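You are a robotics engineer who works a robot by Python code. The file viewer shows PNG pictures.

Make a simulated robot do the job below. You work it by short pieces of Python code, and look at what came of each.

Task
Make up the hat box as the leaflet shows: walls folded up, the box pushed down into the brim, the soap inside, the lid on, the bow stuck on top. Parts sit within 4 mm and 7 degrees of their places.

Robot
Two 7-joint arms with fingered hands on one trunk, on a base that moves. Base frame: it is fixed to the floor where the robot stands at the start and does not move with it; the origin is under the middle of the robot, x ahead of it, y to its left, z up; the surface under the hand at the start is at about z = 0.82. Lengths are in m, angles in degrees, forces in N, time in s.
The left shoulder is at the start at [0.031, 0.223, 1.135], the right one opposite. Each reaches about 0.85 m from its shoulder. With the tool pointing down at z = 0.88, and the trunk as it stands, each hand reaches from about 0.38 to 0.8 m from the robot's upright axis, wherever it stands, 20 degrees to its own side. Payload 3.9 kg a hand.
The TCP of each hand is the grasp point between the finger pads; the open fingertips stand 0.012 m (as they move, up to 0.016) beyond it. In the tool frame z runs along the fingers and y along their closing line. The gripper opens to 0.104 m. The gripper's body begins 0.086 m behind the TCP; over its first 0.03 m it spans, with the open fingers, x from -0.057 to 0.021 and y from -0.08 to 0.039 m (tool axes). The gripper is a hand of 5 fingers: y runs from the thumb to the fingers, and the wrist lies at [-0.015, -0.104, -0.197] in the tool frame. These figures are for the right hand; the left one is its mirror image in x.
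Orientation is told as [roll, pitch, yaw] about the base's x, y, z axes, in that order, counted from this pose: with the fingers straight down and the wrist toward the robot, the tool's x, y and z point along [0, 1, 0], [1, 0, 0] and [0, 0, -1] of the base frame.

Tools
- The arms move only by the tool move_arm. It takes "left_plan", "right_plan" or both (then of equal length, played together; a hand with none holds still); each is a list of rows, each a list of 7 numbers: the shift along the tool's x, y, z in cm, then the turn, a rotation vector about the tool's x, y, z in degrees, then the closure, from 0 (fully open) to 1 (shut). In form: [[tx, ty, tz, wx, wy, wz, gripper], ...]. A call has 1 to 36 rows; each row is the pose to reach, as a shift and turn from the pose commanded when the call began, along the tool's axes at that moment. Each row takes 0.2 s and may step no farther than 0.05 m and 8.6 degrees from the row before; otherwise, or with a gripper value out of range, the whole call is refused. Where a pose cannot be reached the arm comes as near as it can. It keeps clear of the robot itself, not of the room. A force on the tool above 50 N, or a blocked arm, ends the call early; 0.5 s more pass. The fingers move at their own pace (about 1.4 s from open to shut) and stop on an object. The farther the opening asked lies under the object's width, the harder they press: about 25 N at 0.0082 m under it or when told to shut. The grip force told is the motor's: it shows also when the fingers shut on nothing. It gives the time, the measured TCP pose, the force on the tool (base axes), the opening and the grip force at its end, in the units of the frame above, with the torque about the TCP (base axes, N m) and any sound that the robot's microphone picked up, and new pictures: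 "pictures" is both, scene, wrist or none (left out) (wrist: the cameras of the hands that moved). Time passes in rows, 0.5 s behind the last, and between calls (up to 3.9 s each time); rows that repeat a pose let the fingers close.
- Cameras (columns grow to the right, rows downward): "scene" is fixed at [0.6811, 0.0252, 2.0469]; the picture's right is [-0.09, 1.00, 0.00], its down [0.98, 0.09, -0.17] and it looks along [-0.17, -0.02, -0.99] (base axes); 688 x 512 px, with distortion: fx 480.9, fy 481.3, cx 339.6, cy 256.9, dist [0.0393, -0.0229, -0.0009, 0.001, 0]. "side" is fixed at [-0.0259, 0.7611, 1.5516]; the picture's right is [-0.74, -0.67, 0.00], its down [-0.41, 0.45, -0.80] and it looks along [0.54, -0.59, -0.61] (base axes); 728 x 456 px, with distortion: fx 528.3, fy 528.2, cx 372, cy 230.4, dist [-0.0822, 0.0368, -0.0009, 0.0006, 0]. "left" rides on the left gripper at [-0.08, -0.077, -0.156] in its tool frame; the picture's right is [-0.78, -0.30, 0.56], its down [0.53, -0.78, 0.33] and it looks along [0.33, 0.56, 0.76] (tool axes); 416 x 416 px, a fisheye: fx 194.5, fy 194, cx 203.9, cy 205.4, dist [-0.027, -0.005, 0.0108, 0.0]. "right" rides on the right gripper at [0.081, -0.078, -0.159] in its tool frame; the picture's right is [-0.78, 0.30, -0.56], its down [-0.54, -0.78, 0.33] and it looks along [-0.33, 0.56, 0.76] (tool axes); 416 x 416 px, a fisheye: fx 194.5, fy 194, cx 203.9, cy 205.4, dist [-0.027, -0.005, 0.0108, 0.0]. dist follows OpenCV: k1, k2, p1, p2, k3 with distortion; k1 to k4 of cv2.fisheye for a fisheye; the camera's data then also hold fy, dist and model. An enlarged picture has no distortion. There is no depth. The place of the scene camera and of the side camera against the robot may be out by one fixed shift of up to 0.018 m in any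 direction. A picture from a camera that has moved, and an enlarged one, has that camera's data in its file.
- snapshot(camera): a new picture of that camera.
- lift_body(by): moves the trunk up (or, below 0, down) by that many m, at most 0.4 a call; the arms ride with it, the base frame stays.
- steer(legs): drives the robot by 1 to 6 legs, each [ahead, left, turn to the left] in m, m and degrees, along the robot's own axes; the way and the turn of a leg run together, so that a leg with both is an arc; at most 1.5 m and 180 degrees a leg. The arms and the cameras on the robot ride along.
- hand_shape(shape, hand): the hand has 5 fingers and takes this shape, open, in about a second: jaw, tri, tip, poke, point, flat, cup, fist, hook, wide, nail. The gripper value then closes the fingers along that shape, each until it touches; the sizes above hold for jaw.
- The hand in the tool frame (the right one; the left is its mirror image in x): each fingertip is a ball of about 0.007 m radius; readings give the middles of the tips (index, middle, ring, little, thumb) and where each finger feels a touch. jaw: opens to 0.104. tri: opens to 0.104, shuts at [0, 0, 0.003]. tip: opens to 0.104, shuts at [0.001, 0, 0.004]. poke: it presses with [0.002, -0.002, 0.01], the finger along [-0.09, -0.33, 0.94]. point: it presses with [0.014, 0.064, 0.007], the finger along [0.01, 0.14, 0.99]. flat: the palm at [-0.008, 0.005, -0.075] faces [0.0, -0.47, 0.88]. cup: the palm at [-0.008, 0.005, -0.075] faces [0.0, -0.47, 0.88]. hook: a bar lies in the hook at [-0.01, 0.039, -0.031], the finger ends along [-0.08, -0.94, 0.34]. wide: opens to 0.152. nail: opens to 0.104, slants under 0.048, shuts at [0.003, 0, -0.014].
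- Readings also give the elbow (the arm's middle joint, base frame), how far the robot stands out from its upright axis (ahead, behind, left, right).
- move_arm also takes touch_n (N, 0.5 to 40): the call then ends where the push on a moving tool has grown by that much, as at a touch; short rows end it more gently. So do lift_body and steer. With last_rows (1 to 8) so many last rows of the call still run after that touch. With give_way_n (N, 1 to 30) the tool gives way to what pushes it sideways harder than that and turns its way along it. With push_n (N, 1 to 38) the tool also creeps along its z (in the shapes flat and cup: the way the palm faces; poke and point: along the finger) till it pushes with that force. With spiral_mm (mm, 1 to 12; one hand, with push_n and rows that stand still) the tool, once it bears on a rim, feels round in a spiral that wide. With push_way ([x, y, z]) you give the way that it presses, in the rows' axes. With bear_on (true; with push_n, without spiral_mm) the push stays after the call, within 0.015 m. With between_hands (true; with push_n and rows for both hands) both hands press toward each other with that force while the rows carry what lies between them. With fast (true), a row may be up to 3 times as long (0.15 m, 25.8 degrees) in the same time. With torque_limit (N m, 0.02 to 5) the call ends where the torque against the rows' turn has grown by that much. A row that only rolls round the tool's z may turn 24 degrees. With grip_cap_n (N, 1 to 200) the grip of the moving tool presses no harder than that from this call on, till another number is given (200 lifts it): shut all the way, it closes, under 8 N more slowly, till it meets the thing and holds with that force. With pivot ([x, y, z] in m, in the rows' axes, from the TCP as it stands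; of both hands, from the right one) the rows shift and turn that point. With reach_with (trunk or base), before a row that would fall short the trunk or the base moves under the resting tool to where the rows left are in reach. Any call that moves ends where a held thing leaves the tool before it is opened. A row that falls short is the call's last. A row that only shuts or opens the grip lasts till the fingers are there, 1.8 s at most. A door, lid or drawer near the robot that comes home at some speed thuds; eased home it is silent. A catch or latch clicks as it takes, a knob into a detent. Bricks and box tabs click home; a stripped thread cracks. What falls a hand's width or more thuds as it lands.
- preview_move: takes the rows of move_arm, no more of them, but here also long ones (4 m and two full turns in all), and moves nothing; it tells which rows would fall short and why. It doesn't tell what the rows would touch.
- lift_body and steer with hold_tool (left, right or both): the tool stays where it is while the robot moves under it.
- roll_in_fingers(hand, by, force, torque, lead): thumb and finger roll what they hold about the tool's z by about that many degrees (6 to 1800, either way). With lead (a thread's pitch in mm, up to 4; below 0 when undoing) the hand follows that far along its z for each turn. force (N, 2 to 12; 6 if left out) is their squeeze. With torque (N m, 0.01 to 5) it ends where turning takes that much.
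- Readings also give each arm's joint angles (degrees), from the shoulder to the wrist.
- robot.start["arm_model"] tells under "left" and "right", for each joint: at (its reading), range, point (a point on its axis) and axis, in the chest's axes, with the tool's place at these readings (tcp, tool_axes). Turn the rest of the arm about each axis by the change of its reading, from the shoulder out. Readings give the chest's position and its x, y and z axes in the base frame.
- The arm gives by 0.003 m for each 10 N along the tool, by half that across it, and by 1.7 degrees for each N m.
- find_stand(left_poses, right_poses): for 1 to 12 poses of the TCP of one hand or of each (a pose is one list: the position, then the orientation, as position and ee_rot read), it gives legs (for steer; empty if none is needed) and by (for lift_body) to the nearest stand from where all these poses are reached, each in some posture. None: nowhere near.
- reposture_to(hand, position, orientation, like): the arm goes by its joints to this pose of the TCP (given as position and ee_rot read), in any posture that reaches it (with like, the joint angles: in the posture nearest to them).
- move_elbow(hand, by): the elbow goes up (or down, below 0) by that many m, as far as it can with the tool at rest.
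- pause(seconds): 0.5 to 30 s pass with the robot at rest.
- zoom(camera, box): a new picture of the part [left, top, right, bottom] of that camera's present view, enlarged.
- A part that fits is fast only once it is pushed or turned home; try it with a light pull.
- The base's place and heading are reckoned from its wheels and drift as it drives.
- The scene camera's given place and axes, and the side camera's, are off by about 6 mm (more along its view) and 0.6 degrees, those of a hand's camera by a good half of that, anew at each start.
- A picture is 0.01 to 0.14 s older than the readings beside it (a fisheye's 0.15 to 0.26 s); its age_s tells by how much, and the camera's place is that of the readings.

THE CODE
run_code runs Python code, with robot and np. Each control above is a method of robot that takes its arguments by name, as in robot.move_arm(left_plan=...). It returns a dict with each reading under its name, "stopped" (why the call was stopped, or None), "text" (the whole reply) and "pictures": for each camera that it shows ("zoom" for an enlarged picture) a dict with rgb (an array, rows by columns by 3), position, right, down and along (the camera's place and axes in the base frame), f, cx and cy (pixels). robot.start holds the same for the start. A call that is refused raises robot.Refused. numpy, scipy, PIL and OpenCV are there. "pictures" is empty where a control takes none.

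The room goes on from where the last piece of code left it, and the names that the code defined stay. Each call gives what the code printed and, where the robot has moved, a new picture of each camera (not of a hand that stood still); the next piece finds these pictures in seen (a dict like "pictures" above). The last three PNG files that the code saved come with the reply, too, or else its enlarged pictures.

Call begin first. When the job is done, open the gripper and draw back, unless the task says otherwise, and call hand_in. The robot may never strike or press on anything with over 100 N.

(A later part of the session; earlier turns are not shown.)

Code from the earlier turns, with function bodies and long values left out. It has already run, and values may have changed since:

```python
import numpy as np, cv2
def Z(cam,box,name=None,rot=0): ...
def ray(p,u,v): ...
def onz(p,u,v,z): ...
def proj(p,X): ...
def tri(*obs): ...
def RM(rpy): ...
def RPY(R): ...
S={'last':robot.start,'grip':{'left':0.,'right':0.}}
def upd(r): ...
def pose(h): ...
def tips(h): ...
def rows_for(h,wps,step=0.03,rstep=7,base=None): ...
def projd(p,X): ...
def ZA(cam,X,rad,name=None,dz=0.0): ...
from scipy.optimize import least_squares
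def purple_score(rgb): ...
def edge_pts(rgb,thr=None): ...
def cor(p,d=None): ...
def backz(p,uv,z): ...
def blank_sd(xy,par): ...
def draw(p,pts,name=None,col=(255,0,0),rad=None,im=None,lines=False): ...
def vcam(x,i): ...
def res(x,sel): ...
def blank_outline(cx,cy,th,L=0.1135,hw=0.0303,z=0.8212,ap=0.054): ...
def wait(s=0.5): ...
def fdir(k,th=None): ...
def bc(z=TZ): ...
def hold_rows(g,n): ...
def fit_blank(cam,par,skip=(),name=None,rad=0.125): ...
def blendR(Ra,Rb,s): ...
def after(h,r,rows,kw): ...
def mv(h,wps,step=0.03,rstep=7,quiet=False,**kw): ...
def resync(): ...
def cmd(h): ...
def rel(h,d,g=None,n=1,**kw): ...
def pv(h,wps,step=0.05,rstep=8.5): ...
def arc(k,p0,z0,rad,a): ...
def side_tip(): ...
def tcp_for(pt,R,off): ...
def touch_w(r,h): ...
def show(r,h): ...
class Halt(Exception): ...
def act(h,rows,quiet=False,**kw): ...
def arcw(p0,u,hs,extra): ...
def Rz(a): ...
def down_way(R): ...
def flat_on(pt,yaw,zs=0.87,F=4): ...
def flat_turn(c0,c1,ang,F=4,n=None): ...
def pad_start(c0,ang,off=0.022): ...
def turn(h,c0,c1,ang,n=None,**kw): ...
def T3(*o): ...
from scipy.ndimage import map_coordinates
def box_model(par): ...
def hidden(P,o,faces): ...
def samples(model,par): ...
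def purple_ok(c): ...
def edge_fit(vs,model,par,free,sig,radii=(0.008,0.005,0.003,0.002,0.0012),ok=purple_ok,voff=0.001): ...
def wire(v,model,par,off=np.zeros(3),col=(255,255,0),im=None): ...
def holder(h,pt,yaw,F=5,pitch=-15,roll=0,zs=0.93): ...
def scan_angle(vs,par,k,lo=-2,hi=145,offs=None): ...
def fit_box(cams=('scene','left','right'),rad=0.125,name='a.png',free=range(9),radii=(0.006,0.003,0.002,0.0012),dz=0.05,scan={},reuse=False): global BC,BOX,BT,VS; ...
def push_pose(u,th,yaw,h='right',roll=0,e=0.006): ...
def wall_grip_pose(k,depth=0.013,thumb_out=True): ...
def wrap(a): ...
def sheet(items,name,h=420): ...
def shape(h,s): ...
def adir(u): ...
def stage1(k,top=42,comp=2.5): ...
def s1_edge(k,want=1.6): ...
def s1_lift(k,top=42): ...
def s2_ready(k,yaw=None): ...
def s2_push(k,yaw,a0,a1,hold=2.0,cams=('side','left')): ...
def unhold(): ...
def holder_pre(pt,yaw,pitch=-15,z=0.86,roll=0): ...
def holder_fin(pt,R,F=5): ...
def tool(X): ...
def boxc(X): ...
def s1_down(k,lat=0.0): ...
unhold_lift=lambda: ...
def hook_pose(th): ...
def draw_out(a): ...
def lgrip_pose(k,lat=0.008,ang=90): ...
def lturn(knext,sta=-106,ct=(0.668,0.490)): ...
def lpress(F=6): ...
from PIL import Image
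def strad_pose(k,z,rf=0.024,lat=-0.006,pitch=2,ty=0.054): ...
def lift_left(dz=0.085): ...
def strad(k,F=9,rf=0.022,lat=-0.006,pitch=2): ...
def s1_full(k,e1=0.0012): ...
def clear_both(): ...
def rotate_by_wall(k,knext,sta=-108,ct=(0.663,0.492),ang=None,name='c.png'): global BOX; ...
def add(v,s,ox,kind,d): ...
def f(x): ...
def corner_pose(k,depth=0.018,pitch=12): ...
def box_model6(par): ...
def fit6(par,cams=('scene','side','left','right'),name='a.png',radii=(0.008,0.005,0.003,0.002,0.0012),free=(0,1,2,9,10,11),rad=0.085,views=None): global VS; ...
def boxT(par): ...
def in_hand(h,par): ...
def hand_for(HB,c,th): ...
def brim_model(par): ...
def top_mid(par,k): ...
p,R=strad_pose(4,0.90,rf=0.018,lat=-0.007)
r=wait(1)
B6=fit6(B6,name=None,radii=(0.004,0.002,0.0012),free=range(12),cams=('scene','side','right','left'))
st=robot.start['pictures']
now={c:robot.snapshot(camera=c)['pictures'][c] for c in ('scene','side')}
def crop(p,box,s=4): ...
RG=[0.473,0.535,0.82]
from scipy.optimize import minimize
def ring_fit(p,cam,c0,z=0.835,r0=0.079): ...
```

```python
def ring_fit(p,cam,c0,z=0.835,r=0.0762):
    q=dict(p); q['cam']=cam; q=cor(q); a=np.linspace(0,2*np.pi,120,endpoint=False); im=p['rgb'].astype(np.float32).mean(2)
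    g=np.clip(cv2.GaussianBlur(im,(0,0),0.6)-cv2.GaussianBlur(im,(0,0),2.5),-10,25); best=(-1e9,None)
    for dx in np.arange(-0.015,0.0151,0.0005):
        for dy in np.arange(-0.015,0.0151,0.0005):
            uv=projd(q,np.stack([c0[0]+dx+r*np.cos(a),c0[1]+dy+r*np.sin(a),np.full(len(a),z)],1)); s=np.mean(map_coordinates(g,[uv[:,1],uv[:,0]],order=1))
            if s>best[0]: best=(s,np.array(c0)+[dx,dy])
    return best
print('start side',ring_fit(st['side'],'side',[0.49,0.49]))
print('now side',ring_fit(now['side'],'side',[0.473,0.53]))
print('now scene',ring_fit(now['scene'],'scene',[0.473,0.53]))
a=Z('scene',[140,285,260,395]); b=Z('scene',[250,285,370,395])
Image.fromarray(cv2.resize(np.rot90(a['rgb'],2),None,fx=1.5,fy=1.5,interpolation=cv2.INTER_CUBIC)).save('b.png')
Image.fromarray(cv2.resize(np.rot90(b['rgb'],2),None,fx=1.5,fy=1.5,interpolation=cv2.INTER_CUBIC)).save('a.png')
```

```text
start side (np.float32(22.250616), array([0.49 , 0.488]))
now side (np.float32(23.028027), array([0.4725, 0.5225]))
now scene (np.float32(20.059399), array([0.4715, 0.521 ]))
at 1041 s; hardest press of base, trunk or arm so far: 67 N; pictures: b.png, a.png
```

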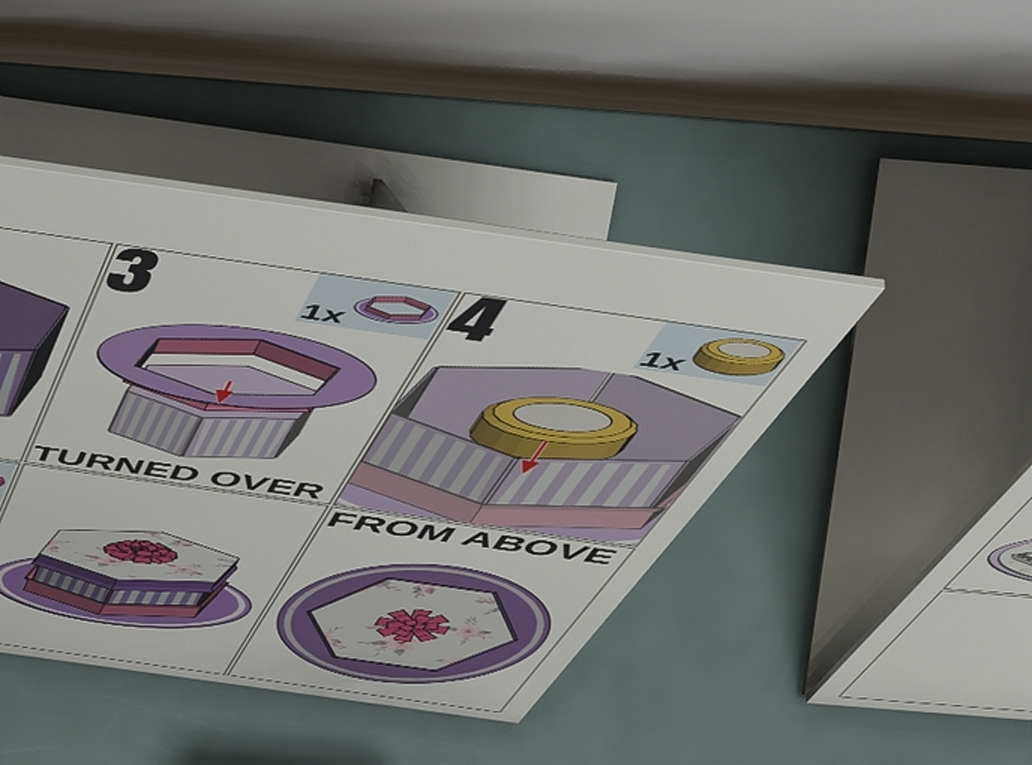

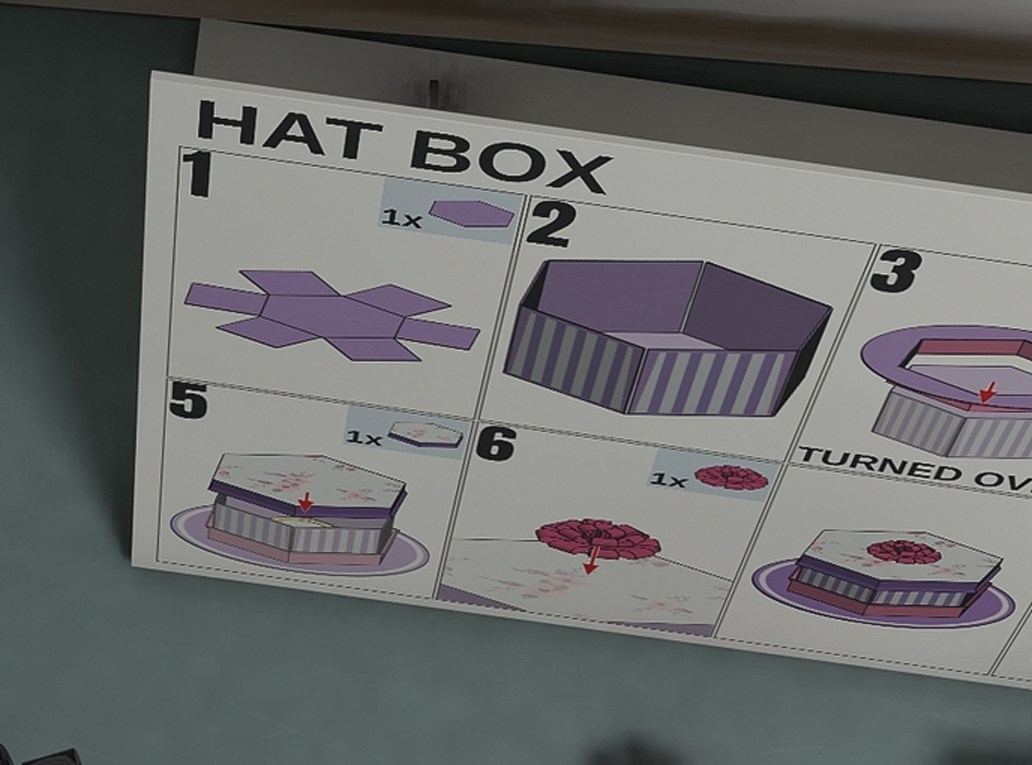

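```python
RC=np.array([0.472,0.522]); RT=np.array([0.490,0.488]); a=np.radians(-15)
pt=np.r_[RC+0.0762*np.array([np.cos(a),np.sin(a)]),0.8305]; R=RM([0,0,-15]); p=tcp_for(pt,R,[0,0,0.0035])
shape('left','tri')
mv('left',[(p+[0,0.01,0.14],R,0.72),(p+[0,0,0.04],R,None,5)],quiet=True); r=wait(); show(r,'left')
r=mv('left',[(p,R,None,8)],touch_n=3); r=wait(); show(r,'left'); print(tips('left')[[0,1,4]])
mv('left',[(None,None,0.88,1)],grip_cap_n=6,quiet=True); mv('left',[(None,None,1.0,1)],quiet=True); r=wait(1); show(r,'left')
sheet([ZA('side',pt,0.07,dz=0.03),ZA('left',pt,0.05,dz=0.02)],'a.png',480)
```

```text
left t 1045.8 p [0.5453, 0.502, 0.8751] rot [0.3, -0.3, -15.0] F [-0.04, -0.18, -0.04] w 0.0302 gf 0.0 el [0.37 0.84 1.09] 
left t 1047.8 p [0.5448, 0.501, 0.8339] rot [0.1, 0.3, -15.1] F [-0.2, -0.5, -0.5] w 0.0302 gf 0.1 el [0.37 0.84 1.07] 
left t 1048.3 p [0.5448, 0.501, 0.834] rot [0.2, 0.3, -15.1] F [-0.29, -0.11, 0.08] w 0.0302 gf 0.0 el [0.37 0.84 1.07] 
[[0.5643 0.4865 0.8302]
 [0.5681 0.5038 0.8297]
 [0.5235 0.5066 0.8314]]
left t 1051.9 p [0.5449, 0.5011, 0.8341] rot [0.2, 0.3, -15.1] F [0.13, -0.03, 0.1] w 0.0 gf 6.0 el [0.37 0.84 1.07] 
    touch [[-0.0088, -0.0011, 0.004], [0.009, 0.0, 0.0038], None, None, [-0.0005, -0.0008, 0.0023]]
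at 1052 s; hardest press of base, trunk or arm so far: 67 N; pictures: scene, left, side, a.png
```

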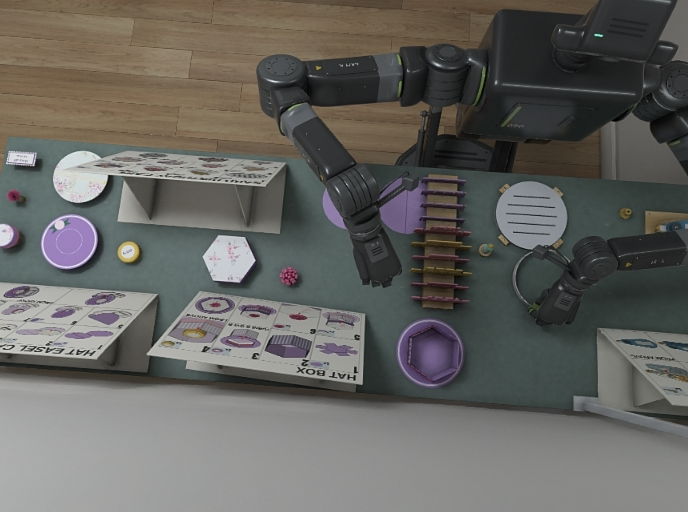

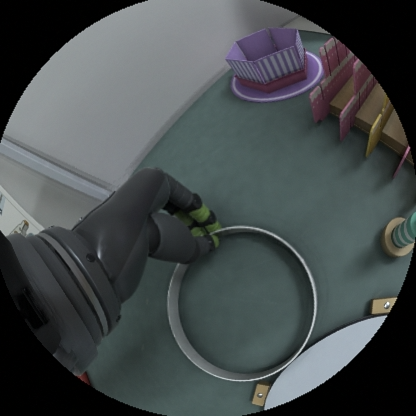

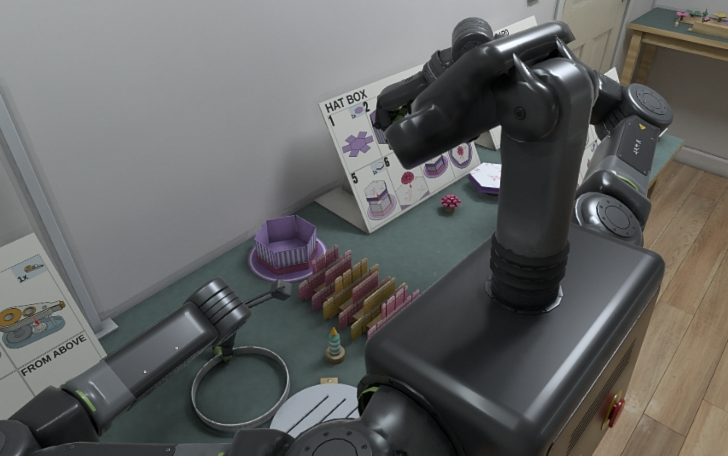

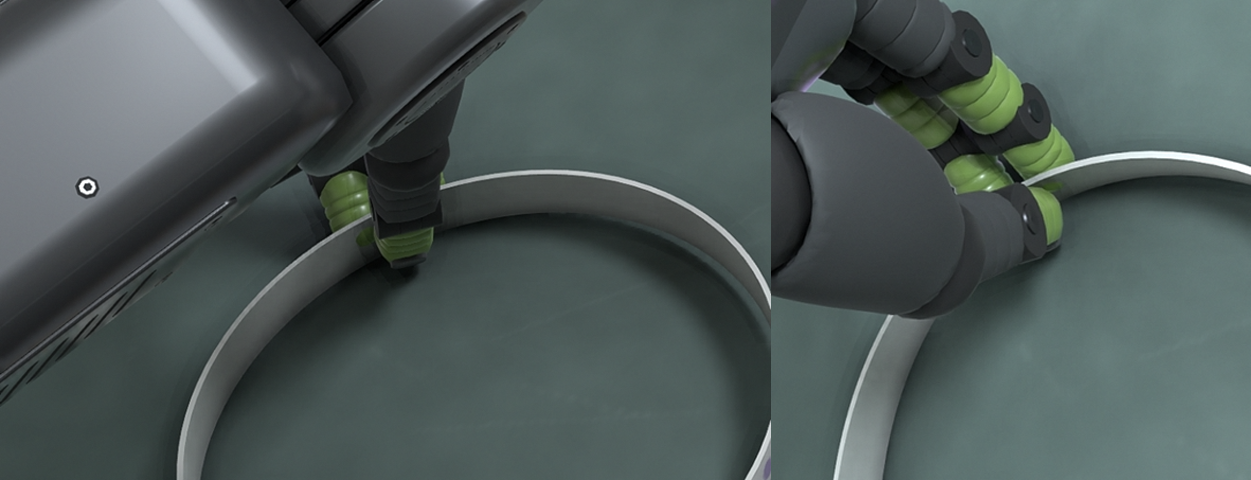

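```python
rel('left',[0.014,-0.002,0.002],n=5,quiet=True); c1=RC+[0.014,-0.002]
rel('left',np.r_[RT-c1,0],n=12,quiet=True)
r=turn('left',RT,RT,-17,n=12); wait()
rel('left',[0,0,-0.002],n=3,quiet=True)
mv('left',[(None,None,0.9,1)],quiet=True); mv('left',[(None,None,0.72,1)],quiet=True); rel('left',[0,0,0.05],n=6,quiet=True)
mv('left',[(cmd('left')+[0,0.02,0.08],None,None),([0.55,0.66,1.10],[0,-5,-25],None)],quiet=True); r=wait(); show(r,'left')
now={c:robot.snapshot(camera=c)['pictures'][c] for c in ('scene','side')}
print('now side',ring_fit(now['side'],'side',[0.49,0.49])); print('now scene',ring_fit(now['scene'],'scene',[0.49,0.49]))
```

```text
left t 1058.7 p [0.5546, 0.4468, 0.8367] rot [-0.2, 0.0, -31.8] F [0.9, -0.6, -0.4] w 0.0 gf 5.7 el [0.39 0.81 1.08] 
    touch [[-0.0083, -0.0006, 0.0039], [0.0092, 0.0003, 0.0042], None, None, [-0.0005, -0.0012, 0.0032]]
left t 1067.6 p [0.549, 0.6608, 1.101] rot [0.0, -4.9, -25.2] F [-0.08, -0.21, -0.13] w 0.0277 gf 0.1 el [0.25 0.93 1.17] 
now side (np.float32(23.43925), array([0.4925, 0.487 ]))
now scene (np.float32(20.96899), array([0.491 , 0.4855]))
at 1068 s; hardest press of base, trunk or arm so far: 67 N; pictures: scene, left, side
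```

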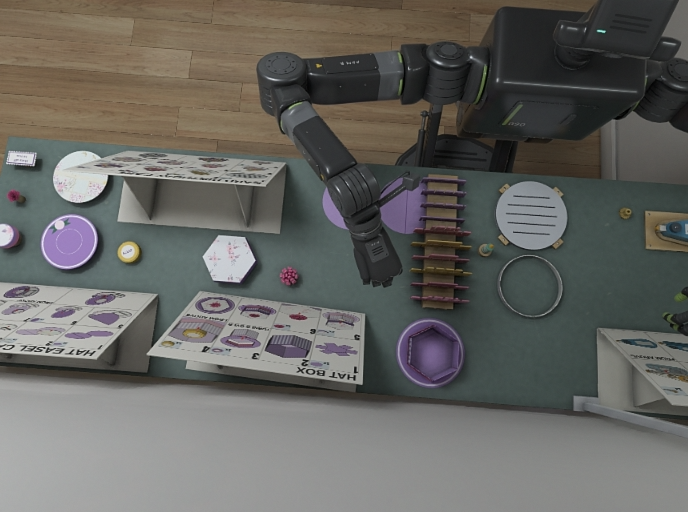

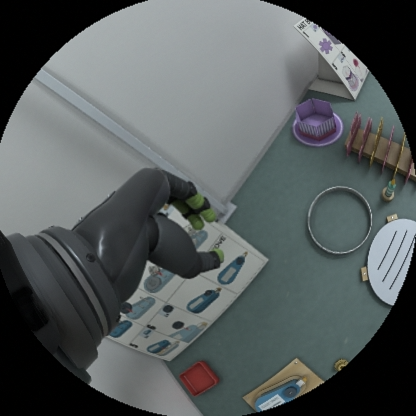

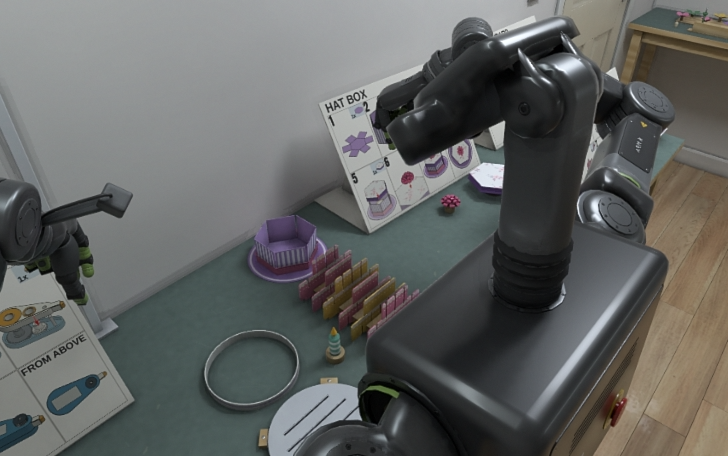

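```python
s1=ZA('scene',[0.505,-0.52,0.82],0.05,dz=0.03); s2=ZA('scene',[0.51,-0.25,0.82],0.085,dz=0.04); s3=ZA('scene',[0.525,-0.11,0.82],0.04,dz=0.04)
d2=ZA('side',[0.51,-0.25,0.82],0.085,dz=0.04); d3=ZA('side',[0.525,-0.11,0.82],0.04,dz=0.04)
r2=ZA('right',[0.51,-0.25,0.82],0.085,dz=0.04); r3=ZA('right',[0.525,-0.11,0.82],0.04,dz=0.04); r1=ZA('right',[0.505,-0.52,0.82],0.05,dz=0.03)
sheet([s1,s2,s3],'a.png',440); sheet([d2,d3],'b.png',500); sheet([r1,r2,r3],'c.png',560)
```

```text
at 1068 s; hardest press of base, trunk or arm so far: 67 N; pictures: a.png, b.png, c.png
```

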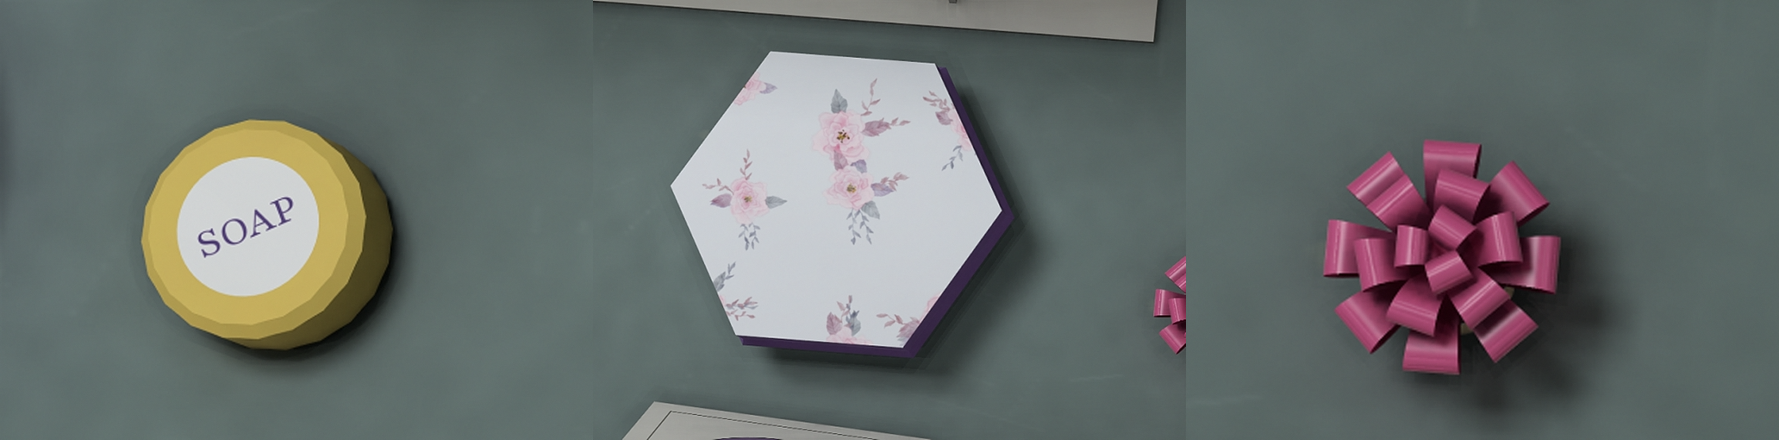

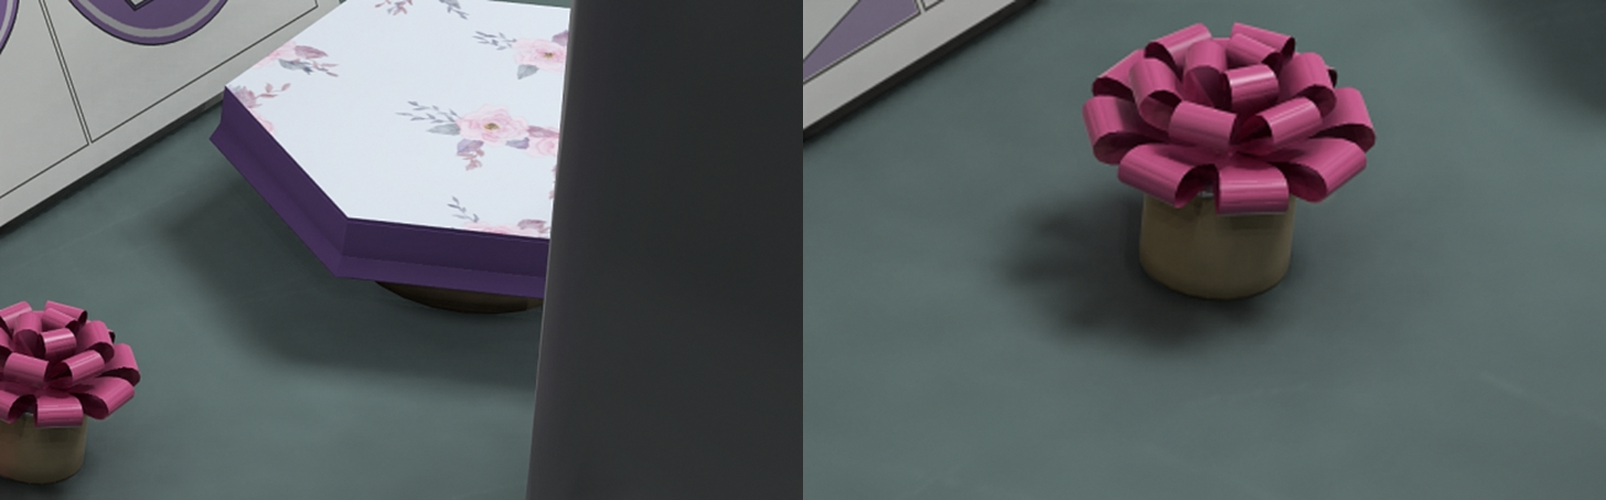

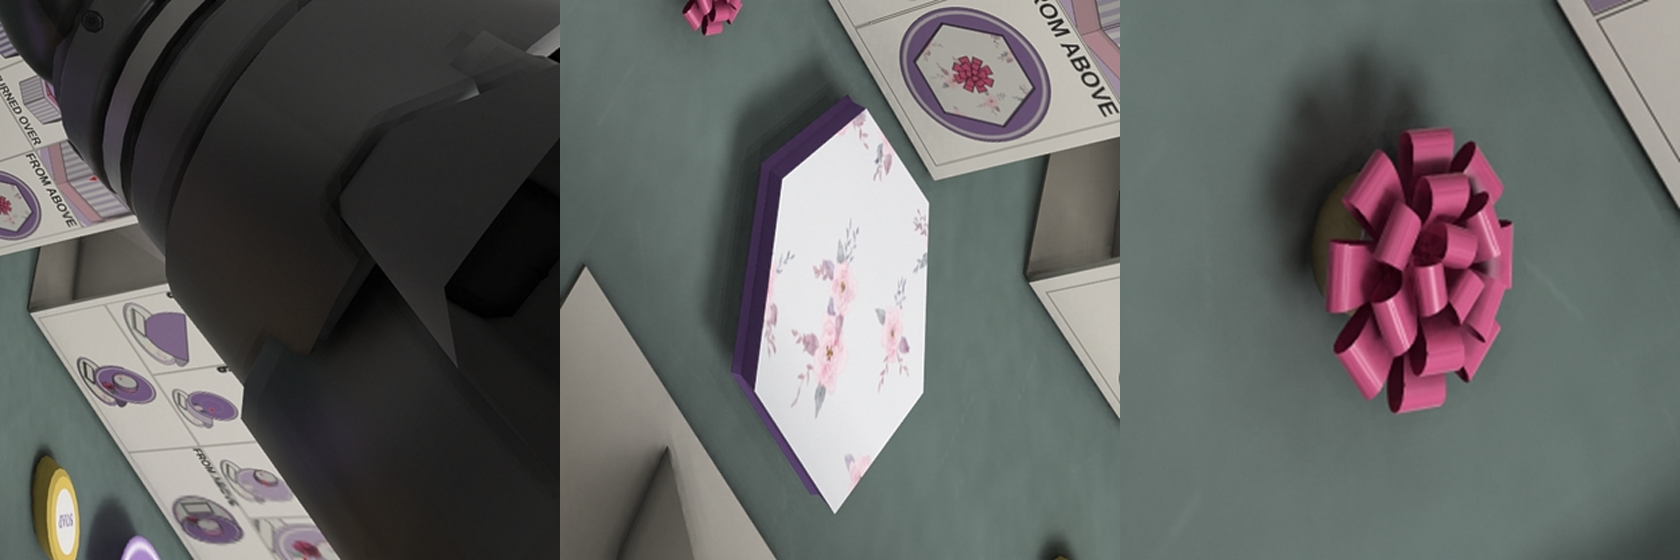

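```python
obs=[]
add(s2,440/510,593,'t',{-150:(770,52),150:(935,64),90:(1002,210),30:(902,347),-30:(737,335),-90:(670,186)})
add(s2,440/510,593,'b',{90:(1015,215),30:(911,358),-30:(742,345),150:(946,68)})
add(d2,500/453,0,'t',{30:(226,87),90:(347,217)}); add(d2,500/453,0,'b',{30:(209,138),90:(337,277)}); add(d2,500/453,0,'k',{30:(222,121),90:(344,255)})
add(r2,560/416,560,'t',{30:(866,109),-30:(929,203),-90:(924,392),-150:(835,514),150:(755,390),90:(782,178)}); add(r2,560/416,560,'b',{30:(849,95),90:(762,163),150:(732,375)})
VV=[s2,d2,r2]; ids=[id(v) for v in VV]; QQ=[cor(v) for v in VV]
def f(x):
    cx,cy,th,Rt,zt,Rb_,zb,zk=x[:8]; of=x[8:].reshape(-1,3); out=[]
    for v,kind,a,uv in obs:
        j=ids.index(id(v)); q=QQ[j]; Rr,z={'t':(Rt,zt),'b':(Rb_,zb),'k':(Rt,zk)}[kind]; an=np.radians(a)+th
        X=np.array([cx+Rr*np.cos(an),cy+Rr*np.sin(an),z])+of[j]
        px=q['f']/((X-q['position'])@q['along']); out+=list((proj(q,X[None])[0]-uv)/px/0.0003)
    return np.r_[out,of.ravel()/0.0015]
sol=least_squares(f,np.r_[0.51,-0.25,0.0,0.065,0.86,0.069,0.845,0.85,np.zeros(9)],x_scale=0.01); x=sol.x
print('lid c',x[:2],'th',np.degrees(x[2]),'top ap',x[3]*0.866,'zt',x[4],'bottom ap',x[5]*0.866,'zb',x[6],'zk',x[7],x[8:].reshape(-1,3)*1000,np.std(sol.fun)); LID=x[:8].copy()
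X,e=T3((cor(s1),510/440,248,226),(cor(r1),416/560,64,519)); print('soap top',X,e); SOAP=X
for uv in [(142,224),(364,220),(253,120),(250,337),(157,224),(346,220)]: print(np.round(onz(cor(s1),uv[0]*510/440,uv[1]*510/440,X[2]-0.002),4))
print('soap bottom edge',onz(cor(s1),393*510/440,232*510/440,0.823))
X,e=T3((cor(s3),510/440,1443-1186,248),(cor(d3),453/500,1230-803,100),(cor(r3),416/560,1435-1120,268)); print('bow',X,e); BOW=X
print('ped',onz(cor(d3),(1216-803)*453/500,256*453/500,0.82),onz(cor(d3),(1141-803)*453/500,256*453/500,0.82))
sc=dict(now['scene']); sc['cam']='scene'; sc=cor(sc)
for nm,uv,z in [('cake base FL',(286,164),.82),('cake base BL',(281,232),.82),('cake base BR',(118,221),.82),('cake base FR',(100,151),.82),('cake top L',(262,185),1.09),('cake top R',(62,168),1.09),('hat base L',(366,313),.82),('hat base R',(197,293),.82),('hat top L',(362,385),1.09),('hat top R',(148,354),1.09),('easel base L',(158,294),.82),('easel top L',(95,362),1.09),('purple disc',(69,241),.84)]:
    print(nm,np.round(backz(sc,np.array([uv],float),z),3))
```

```text
lid c [ 0.4945 -0.2621] th 0.6811352815927658 top ap 0.05656875478050338 zt 0.8590962566937973 bottom ap 0.05875349425154942 zb 0.8439121255141754 zk 0.8489028435505286 [[ 0.5655 -0.1986 -0.7161]
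 [-0.6323  0.8235 -0.8665]
 [ 0.0668 -0.6249  1.5826]] 1.0202865727583807
soap top [ 0.4968 -0.5199  0.84  ] [0.0004 0.0004]
[ 0.4986 -0.546   0.838 ]
[ 0.4929 -0.4932  0.838 ]
[ 0.4711 -0.5237  0.838 ]
[ 0.5234 -0.5158  0.838 ]
[ 0.4983 -0.5424  0.838 ]
[ 0.4933 -0.4975  0.838 ]
soap bottom edge [ 0.493  -0.4923  0.823 ]
bow [ 0.5223 -0.1124  0.8492] [0.0007 0.0011 0.0016]
ped [ 0.5206 -0.11    0.82  ] [ 0.5295 -0.1021  0.82  ]
cake base FL [[ 0.225 -0.154  0.82 ]]
cake base BL [[ 0.409 -0.147  0.82 ]]
cake base BR [[ 0.417 -0.57   0.82 ]]
cake base FR [[ 0.232 -0.65   0.82 ]]
cake top L [[ 0.372 -0.158  1.09 ]]
cake top R [[ 0.373 -0.57   1.09 ]]
hat base L [[0.596 0.087 0.82 ]]
hat base R [[ 0.584 -0.341  0.82 ]]
hat top L [[0.748 0.077 1.09 ]]
hat top R [[ 0.727 -0.336  1.09 ]]
easel base L [[ 0.595 -0.439  0.82 ]]
easel top L [[ 0.751 -0.435  1.09 ]]
purple disc [[ 0.483 -0.675  0.84 ]]
at 1068 s; hardest press of base, trunk or arm so far: 67 N; pictures: none, as the robot has not moved
```

```python
print('table edge',[np.round(backz(sc,np.array([uv],float),0.82),3) for uv in [(8,139),(310,158),(395,164),(590,180),(680,184)]])
P=np.array([0.60,0.40,1.0]); cpos=np.array(cor(d2)['position']); xd=cpos-P; xd/=np.linalg.norm(xd)
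zd=np.array([0,0,-1.]); zd-=xd*(zd@xd); zd/=np.linalg.norm(zd); Rv=np.stack([xd,np.cross(zd,xd),zd],1); print(RPY(Rv))
pv('right',[([0.57,0.30,1.06],[0,0,50],None),(P,Rv,None)])
```

```text
table edge [array([[ 0.221, -0.899,  0.82 ]]), array([[ 0.202, -0.093,  0.82 ]]), array([[0.199, 0.132, 0.82 ]]), array([[0.198, 0.646, 0.82 ]]), array([[0.188, 0.881, 0.82 ]])]
[36.0781  0.     60.298 ]
every row is in reach
right fingertips at the last pose, as now bent (base frame): [[0.597, 0.402, 0.999], [0.628, 0.38, 1.033], [0.642, 0.368, 1.03], [0.653, 0.36, 1.029], [0.615, 0.388, 1.037]]
at 1068 s; hardest press of base, trunk or arm so far: 67 N; pictures: scene, side
```

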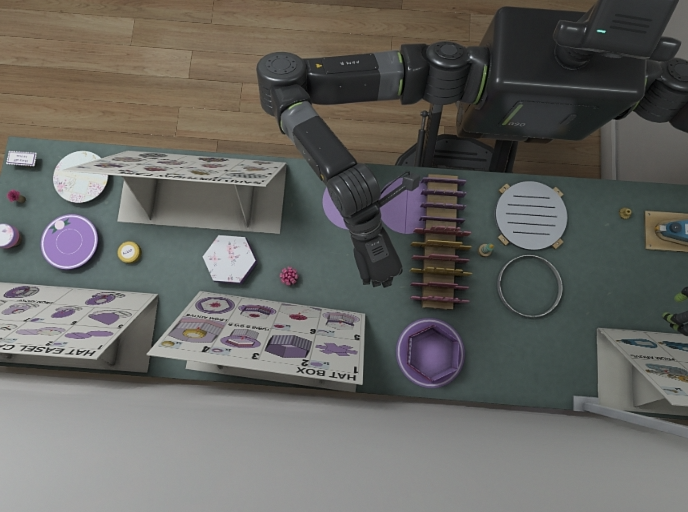

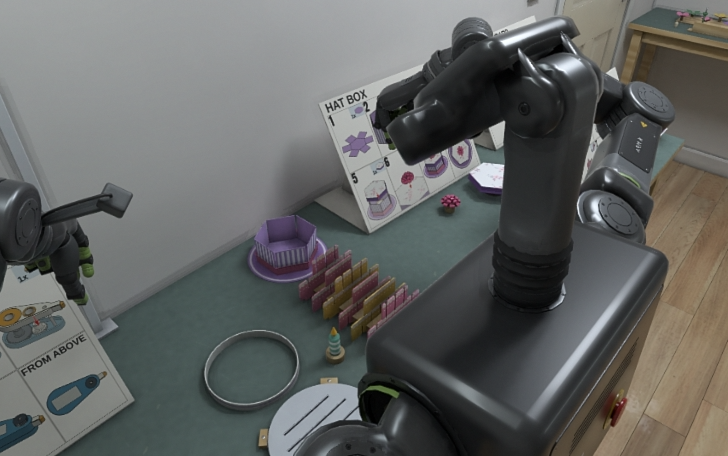

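```python
P=np.array([0.56,0.40,1.0]); xd=cpos-P; xd/=np.linalg.norm(xd); zd=np.array([0,0,-1.]); zd-=xd*(zd@xd); zd/=np.linalg.norm(zd); Rv=np.stack([xd,np.cross(zd,xd),zd],1)
mv('right',[([0.55,0.30,1.06],[0,0,50],None),(P,Rv,None)],quiet=True); r=wait(); show(r,'right')
def profile(h,cam='side',x=0.0):
    p,R=pose(h); v=ZA(cam,p+R@[0,0,-0.035]-[0,0,0.035],0.07,dz=0.07); q=cor(v)
    ys=np.arange(0.08,-0.08,-0.00025); zs=np.arange(-0.095,0.02,0.00025); Y,Zz=np.meshgrid(ys,zs)
    uv=proj(q,p+np.stack([np.full(Y.size,x),Y.ravel(),Zz.ravel()],1)@R.T).astype(np.float32)
    im=cv2.remap(v['rgb'],uv[:,0].reshape(Y.shape),uv[:,1].reshape(Y.shape),cv2.INTER_CUBIC); im=np.clip(im*1.5,0,255).astype(np.uint8)
    for y in np.arange(-0.07,0.071,0.01):
        c=int(round((0.08-y)/0.00025)); im[::4,c]=(255,255,0) if abs(y)>1e-6 else (255,0,0); cv2.putText(im,'%d'%round(y*1000),(c-10,im.shape[0]-4),0,0.4,(255,255,255))
    for z in np.arange(-0.09,0.011,0.01):
        c=int(round((z+0.095)/0.00025)); im[c,::4]=(255,255,0) if abs(z)>1e-6 else (255,0,0); cv2.putText(im,'%d'%round(z*1000),(2,c),0,0.4,(255,255,255))
    for t in S['last'][h+'_fingertips']: cv2.circle(im,(int((0.08-t[1])/0.00025),int((t[2]+0.095)/0.00025)),3,(255,0,0),-1)
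    return im
ims=[]
for s in ('tri','tip','nail','jaw'):
    shape('right',s); mv('right',[(None,None,0.48,1)],quiet=True); r=wait(); print(s,r['right_grip_width'],r['right_fingertips']); ims.append(profile('right'))
Image.fromarray(np.vstack([np.hstack(ims[:2]),np.hstack(ims[2:])])).save('a.png')
```

```text
right t 1071.7 p [0.5607, 0.4004, 1.0001] rot [37.3, -0.1, 58.4] F [-0.09, -0.43, -0.04] w 0.0 gf 0.0 el [0.4  0.03 1.12] 
tri 0.0546 [[0.0075, 0.0349, 0.0045], [-0.0094, 0.0343, 0.0045], [-0.0246, -0.0069, -0.0551], [-0.035, -0.0091, -0.0624], [-0.0002, -0.0348, 0.0022]]
tip 0.0535 [[0.0004, 0.0343, 0.0041], [-0.0087, -0.0037, -0.0466], [-0.0246, -0.0069, -0.0551], [-0.0368, -0.0084, -0.061], [0.0, -0.0349, 0.0031]]
nail 0.0539 [[0.0002, 0.0326, -0.0083], [-0.0095, -0.0038, -0.0479], [-0.0244, -0.007, -0.0578], [-0.0361, -0.0082, -0.062], [0.0002, -0.0339, -0.0109]]
jaw 0.0535 [[0.0068, 0.0335, 0.0044], [-0.0104, 0.0352, 0.0042], [-0.0277, 0.0342, -0.0003], [-0.0418, 0.0364, -0.0125], [-0.0004, -0.0345, 0.0027]]
at 1085 s; hardest press of base, trunk or arm so far: 67 N; pictures: scene, right, side, a.png
```

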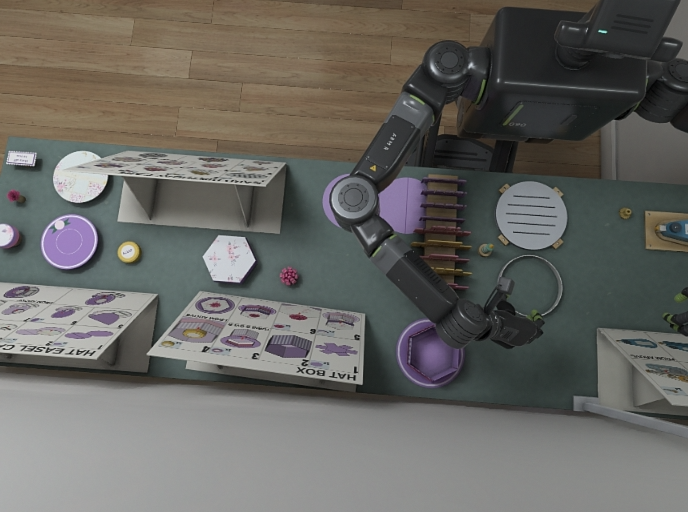

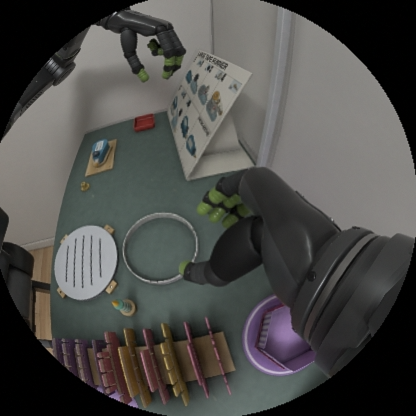

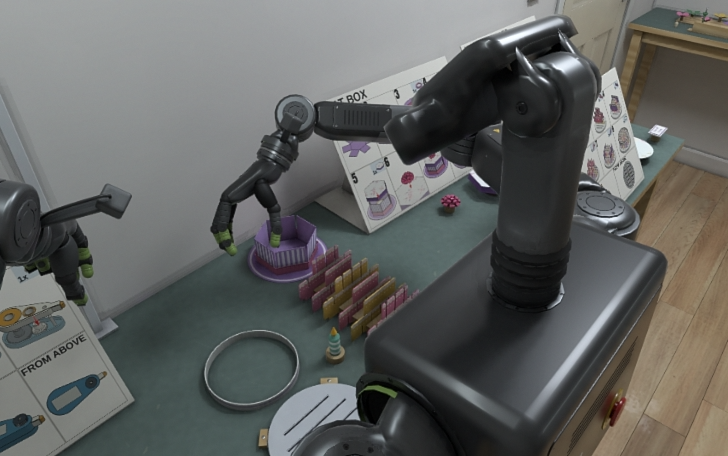

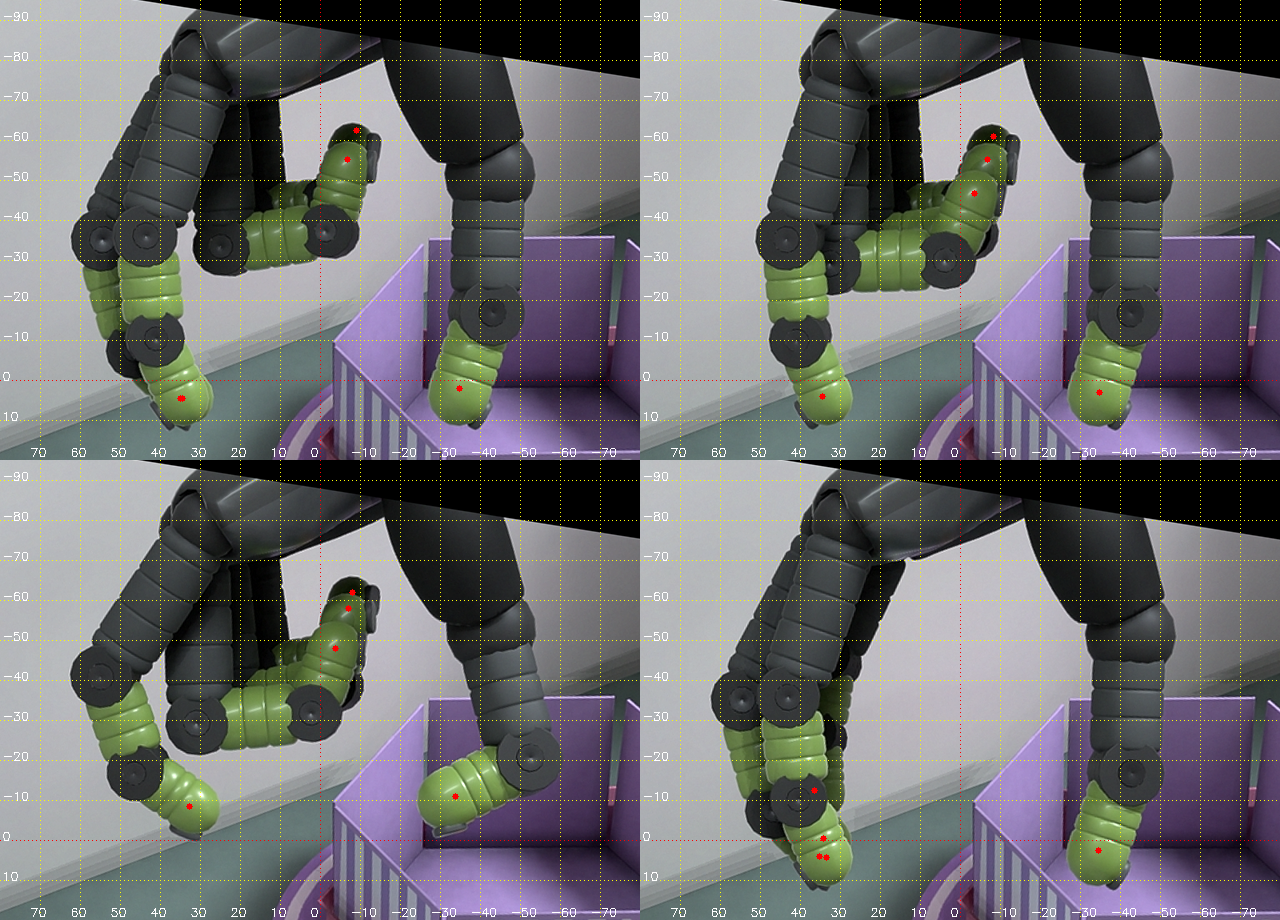

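```python
shape('right','tip')
mv('right',[([0.54,0.28,1.10],[0,-5,50],0.3),([0.52,0.16,1.15],[0,-15,40],None)],quiet=True)
mv('left',[([0.52,0.62,1.16],[0,-15,-25],None)],quiet=True)
r=upd(robot.lift_body(by=0.10)); resync(); r=wait(); print(r['text'])
```

```text
t: 1092.3
left_position: [0.521, 0.6191, 1.2588]
left_ee_rot: [0.1, -14.8, -25.4]
left_ft_force: [-0.1, 1.2, -0.7]
left_mean force: [0.12, -0.13, -0.02]
left_ft_torque: [0.01, 0.0, 0.0]
left_grip_width: 0.0277
left_finger_force: 0.1
left_shape: tri
left_fingertips: [[-0.0086, 0.0215, 0.0038], [0.008, 0.021, 0.0033], [0.0243, -0.0069, -0.0546], [0.0361, -0.0079, -0.0623], [0.0004, -0.0233, 0.0027]]
left_joint angles: [86.2, 58.2, -43.2, 118.4, 79.8, -85.5, 31.6]
left_elbow: [0.2798, 0.9063, 1.2311]
right_position: [0.519, 0.159, 1.2492]
right_ee_rot: [0.1, -15.1, 40.1]
right_ft_force: [0.7, 0.4, 0.2]
right_mean force: [0.36, 0.07, 0.2]
right_ft_torque: [0.0, -0.01, -0.02]
right_grip_width: 0.0728
right_finger_force: 0.0
right_shape: tip
right_fingertips: [[0.0, 0.0436, 0.0039], [-0.0093, -0.0044, -0.0468], [-0.0252, -0.0072, -0.0551], [-0.0368, -0.0078, -0.0615], [0.0004, -0.0438, 0.0027]]
right_joint angles: [80.4, 65.9, -40.5, 110.2, 96.5, -77.0, 5.1]
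right_elbow: [0.2375, -0.1068, 1.221]
trunk travel left (down, up): [-0.345, 0.046]
robot x, y, heading: [0.0813, 0.4098, 0.0]
stands out: [0.491, 0.339, 0.573, 0.594]
chest position: [0.0555, 0.4106, 1.2311]
chest axes: [[0.9999, -0.004, -0.01], [0.004, 1.0, 0.0002], [0.01, -0.0003, 1.0]]
hardest press of base, trunk or arm so far: 67 N
stops so far: 2
at 1092 s; hardest press of base, trunk or arm so far: 67 N; pictures: scene, right, left, side
```

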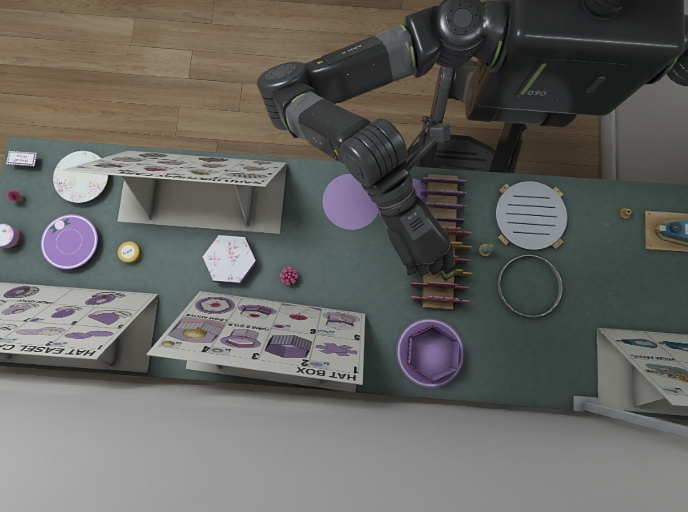

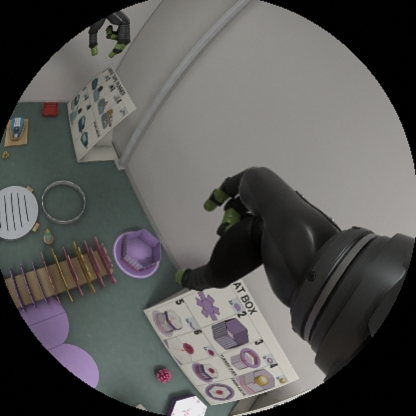

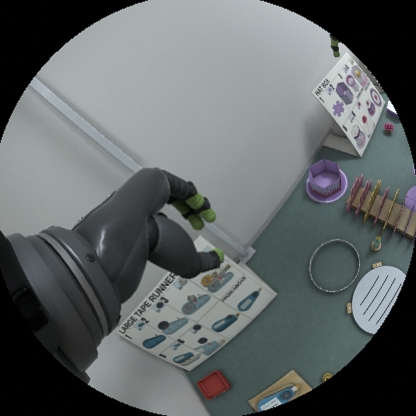

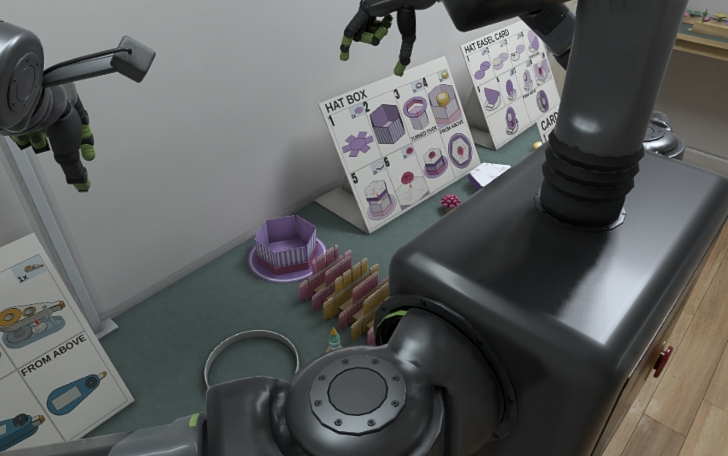

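```python
r=upd(robot.steer(legs=[[-0.05,-0.10,0],[0,-0.30,0]])); print(r['stopped'],r['robot x, y, heading'],r['right_elbow'],r['left_elbow'])
if not r['stopped']:
    r=upd(robot.steer(legs=[[0,-0.38,0]])); print(r['stopped'],r['robot x, y, heading'],r['right_elbow'],r['left_elbow'])
r=wait(); resync(); show(r,'right'); show(r,'left'); print(r['hardest press of base, trunk or arm so far'])
```

```text
None [0.0256, 0.011, -0.4] [0.1855, -0.5067, 1.2206] [0.224, 0.5026, 1.2291]
None [0.024, -0.3601, 0.2] [0.1897, -0.8752, 1.2229] [0.2227, 0.1344, 1.2309]
right t 1099.4 p [0.466, -0.6106, 1.2493] rot [0.1, -15.2, 40.5] F [0.01, 0.09, -0.03] w 0.0728 gf 0.1 el [ 0.19 -0.88  1.22] 
left t 1099.4 p [0.4651, -0.1502, 1.2598] rot [0.1, -15.0, -24.9] F [-0.14, -0.41, 0.02] w 0.0277 gf 0.0 el [0.22 0.13 1.23] 
67 N
at 1099 s; hardest press of base, trunk or arm so far: 67 N; pictures: scene, right, left, side
```

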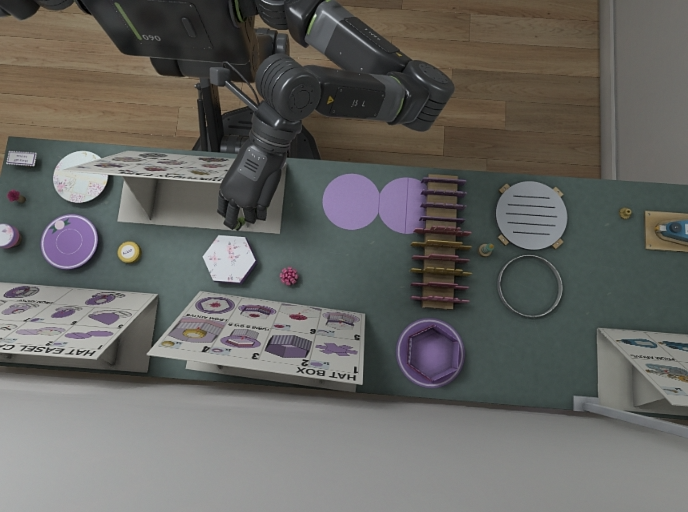

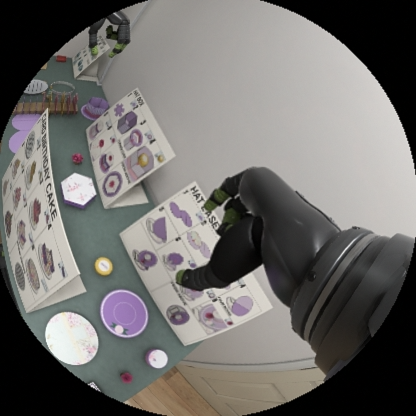

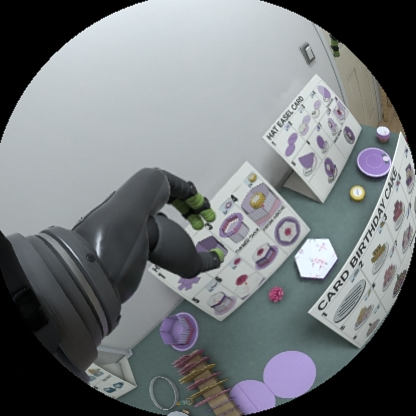

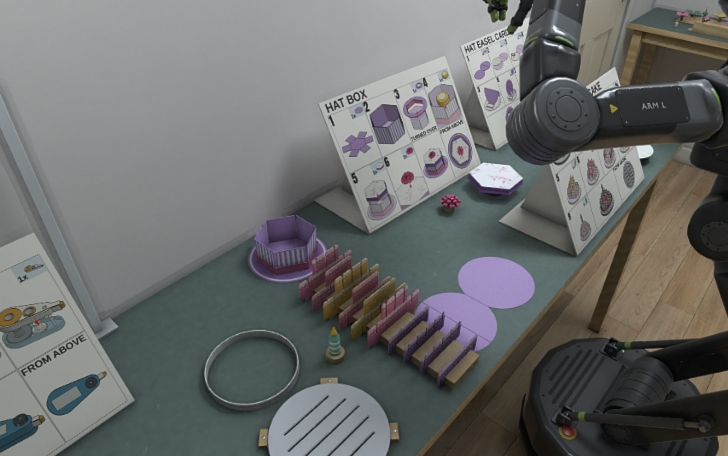

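```python
def soap_label(v):
    im=v['rgb'].astype(np.float32); Rr,G,B=im[...,0],im[...,1],im[...,2]
    yel=((Rr>1.35*B)&(G>1.2*B)&(Rr>45)).astype(np.uint8); n,lab,stt,cen=cv2.connectedComponentsWithStats(yel)
    i=1+np.argmax(stt[1:,4]); cs,_=cv2.findContours((lab==i).astype(np.uint8),cv2.RETR_EXTERNAL,cv2.CHAIN_APPROX_NONE); hull=np.zeros_like(yel); cv2.fillConvexPoly(hull,cv2.convexHull(np.vstack(cs)),1)
    wh=((hull>0)&(B>0.82*Rr)&(B>0.55*np.percentile(B[hull>0],97))).astype(np.uint8); wh=cv2.morphologyEx(wh,cv2.MORPH_OPEN,np.ones((3,3)))
    cs,_=cv2.findContours(wh,cv2.RETR_EXTERNAL,cv2.CHAIN_APPROX_NONE); c=max(cs,key=cv2.contourArea); return cv2.convexHull(c).reshape(-1,2).astype(float),c.reshape(-1,2).astype(float)
def circ(P):
    s=least_squares(lambda x:np.hypot(P[:,0]-x[0],P[:,1]-x[1])-x[2],[*P[:,:2].mean(0),0.016],loss='soft_l1',f_scale=0.0003); return s.x
def soap_xy(v,z=0.840):
    h,c=soap_label(v); return circ(backz(cor(v),c,z))
vr=ZA('right',SOAP,0.05,dz=0.0); vl=ZA('left',SOAP,0.05); vs=ZA('scene',SOAP,0.05)
for z in (0.839,0.840,0.841): print(z,[np.round(soap_xy(v,z),4) for v in (vr,vl,vs)])
C=np.array([0.372,-0.57,1.09]); cr=ZA('right',C,0.05); cl=ZA('left',C,0.06); cs_=ZA('scene',C,0.06)
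sheet([vr,vl,vs],'a.png',400); sheet([draw(cor(v),[C],rad=0.003) for v in (cr,cl,cs_)],'b.png',400)
```

```text
0.839 [array([ 0.4968, -0.5213,  0.0167]), array([ 0.4968, -0.525 ,  0.0168]), array([ 0.497 , -0.5203,  0.0168])]
0.84 [array([ 0.4964, -0.5215,  0.0167]), array([ 0.4965, -0.5244,  0.0168]), array([ 0.4972, -0.5199,  0.0168])]
0.841 [array([ 0.4961, -0.5217,  0.0167]), array([ 0.4961, -0.5238,  0.0168]), array([ 0.4973, -0.5194,  0.0167])]
at 1099 s; hardest press of base, trunk or arm so far: 67 N; pictures: a.png, b.png
```

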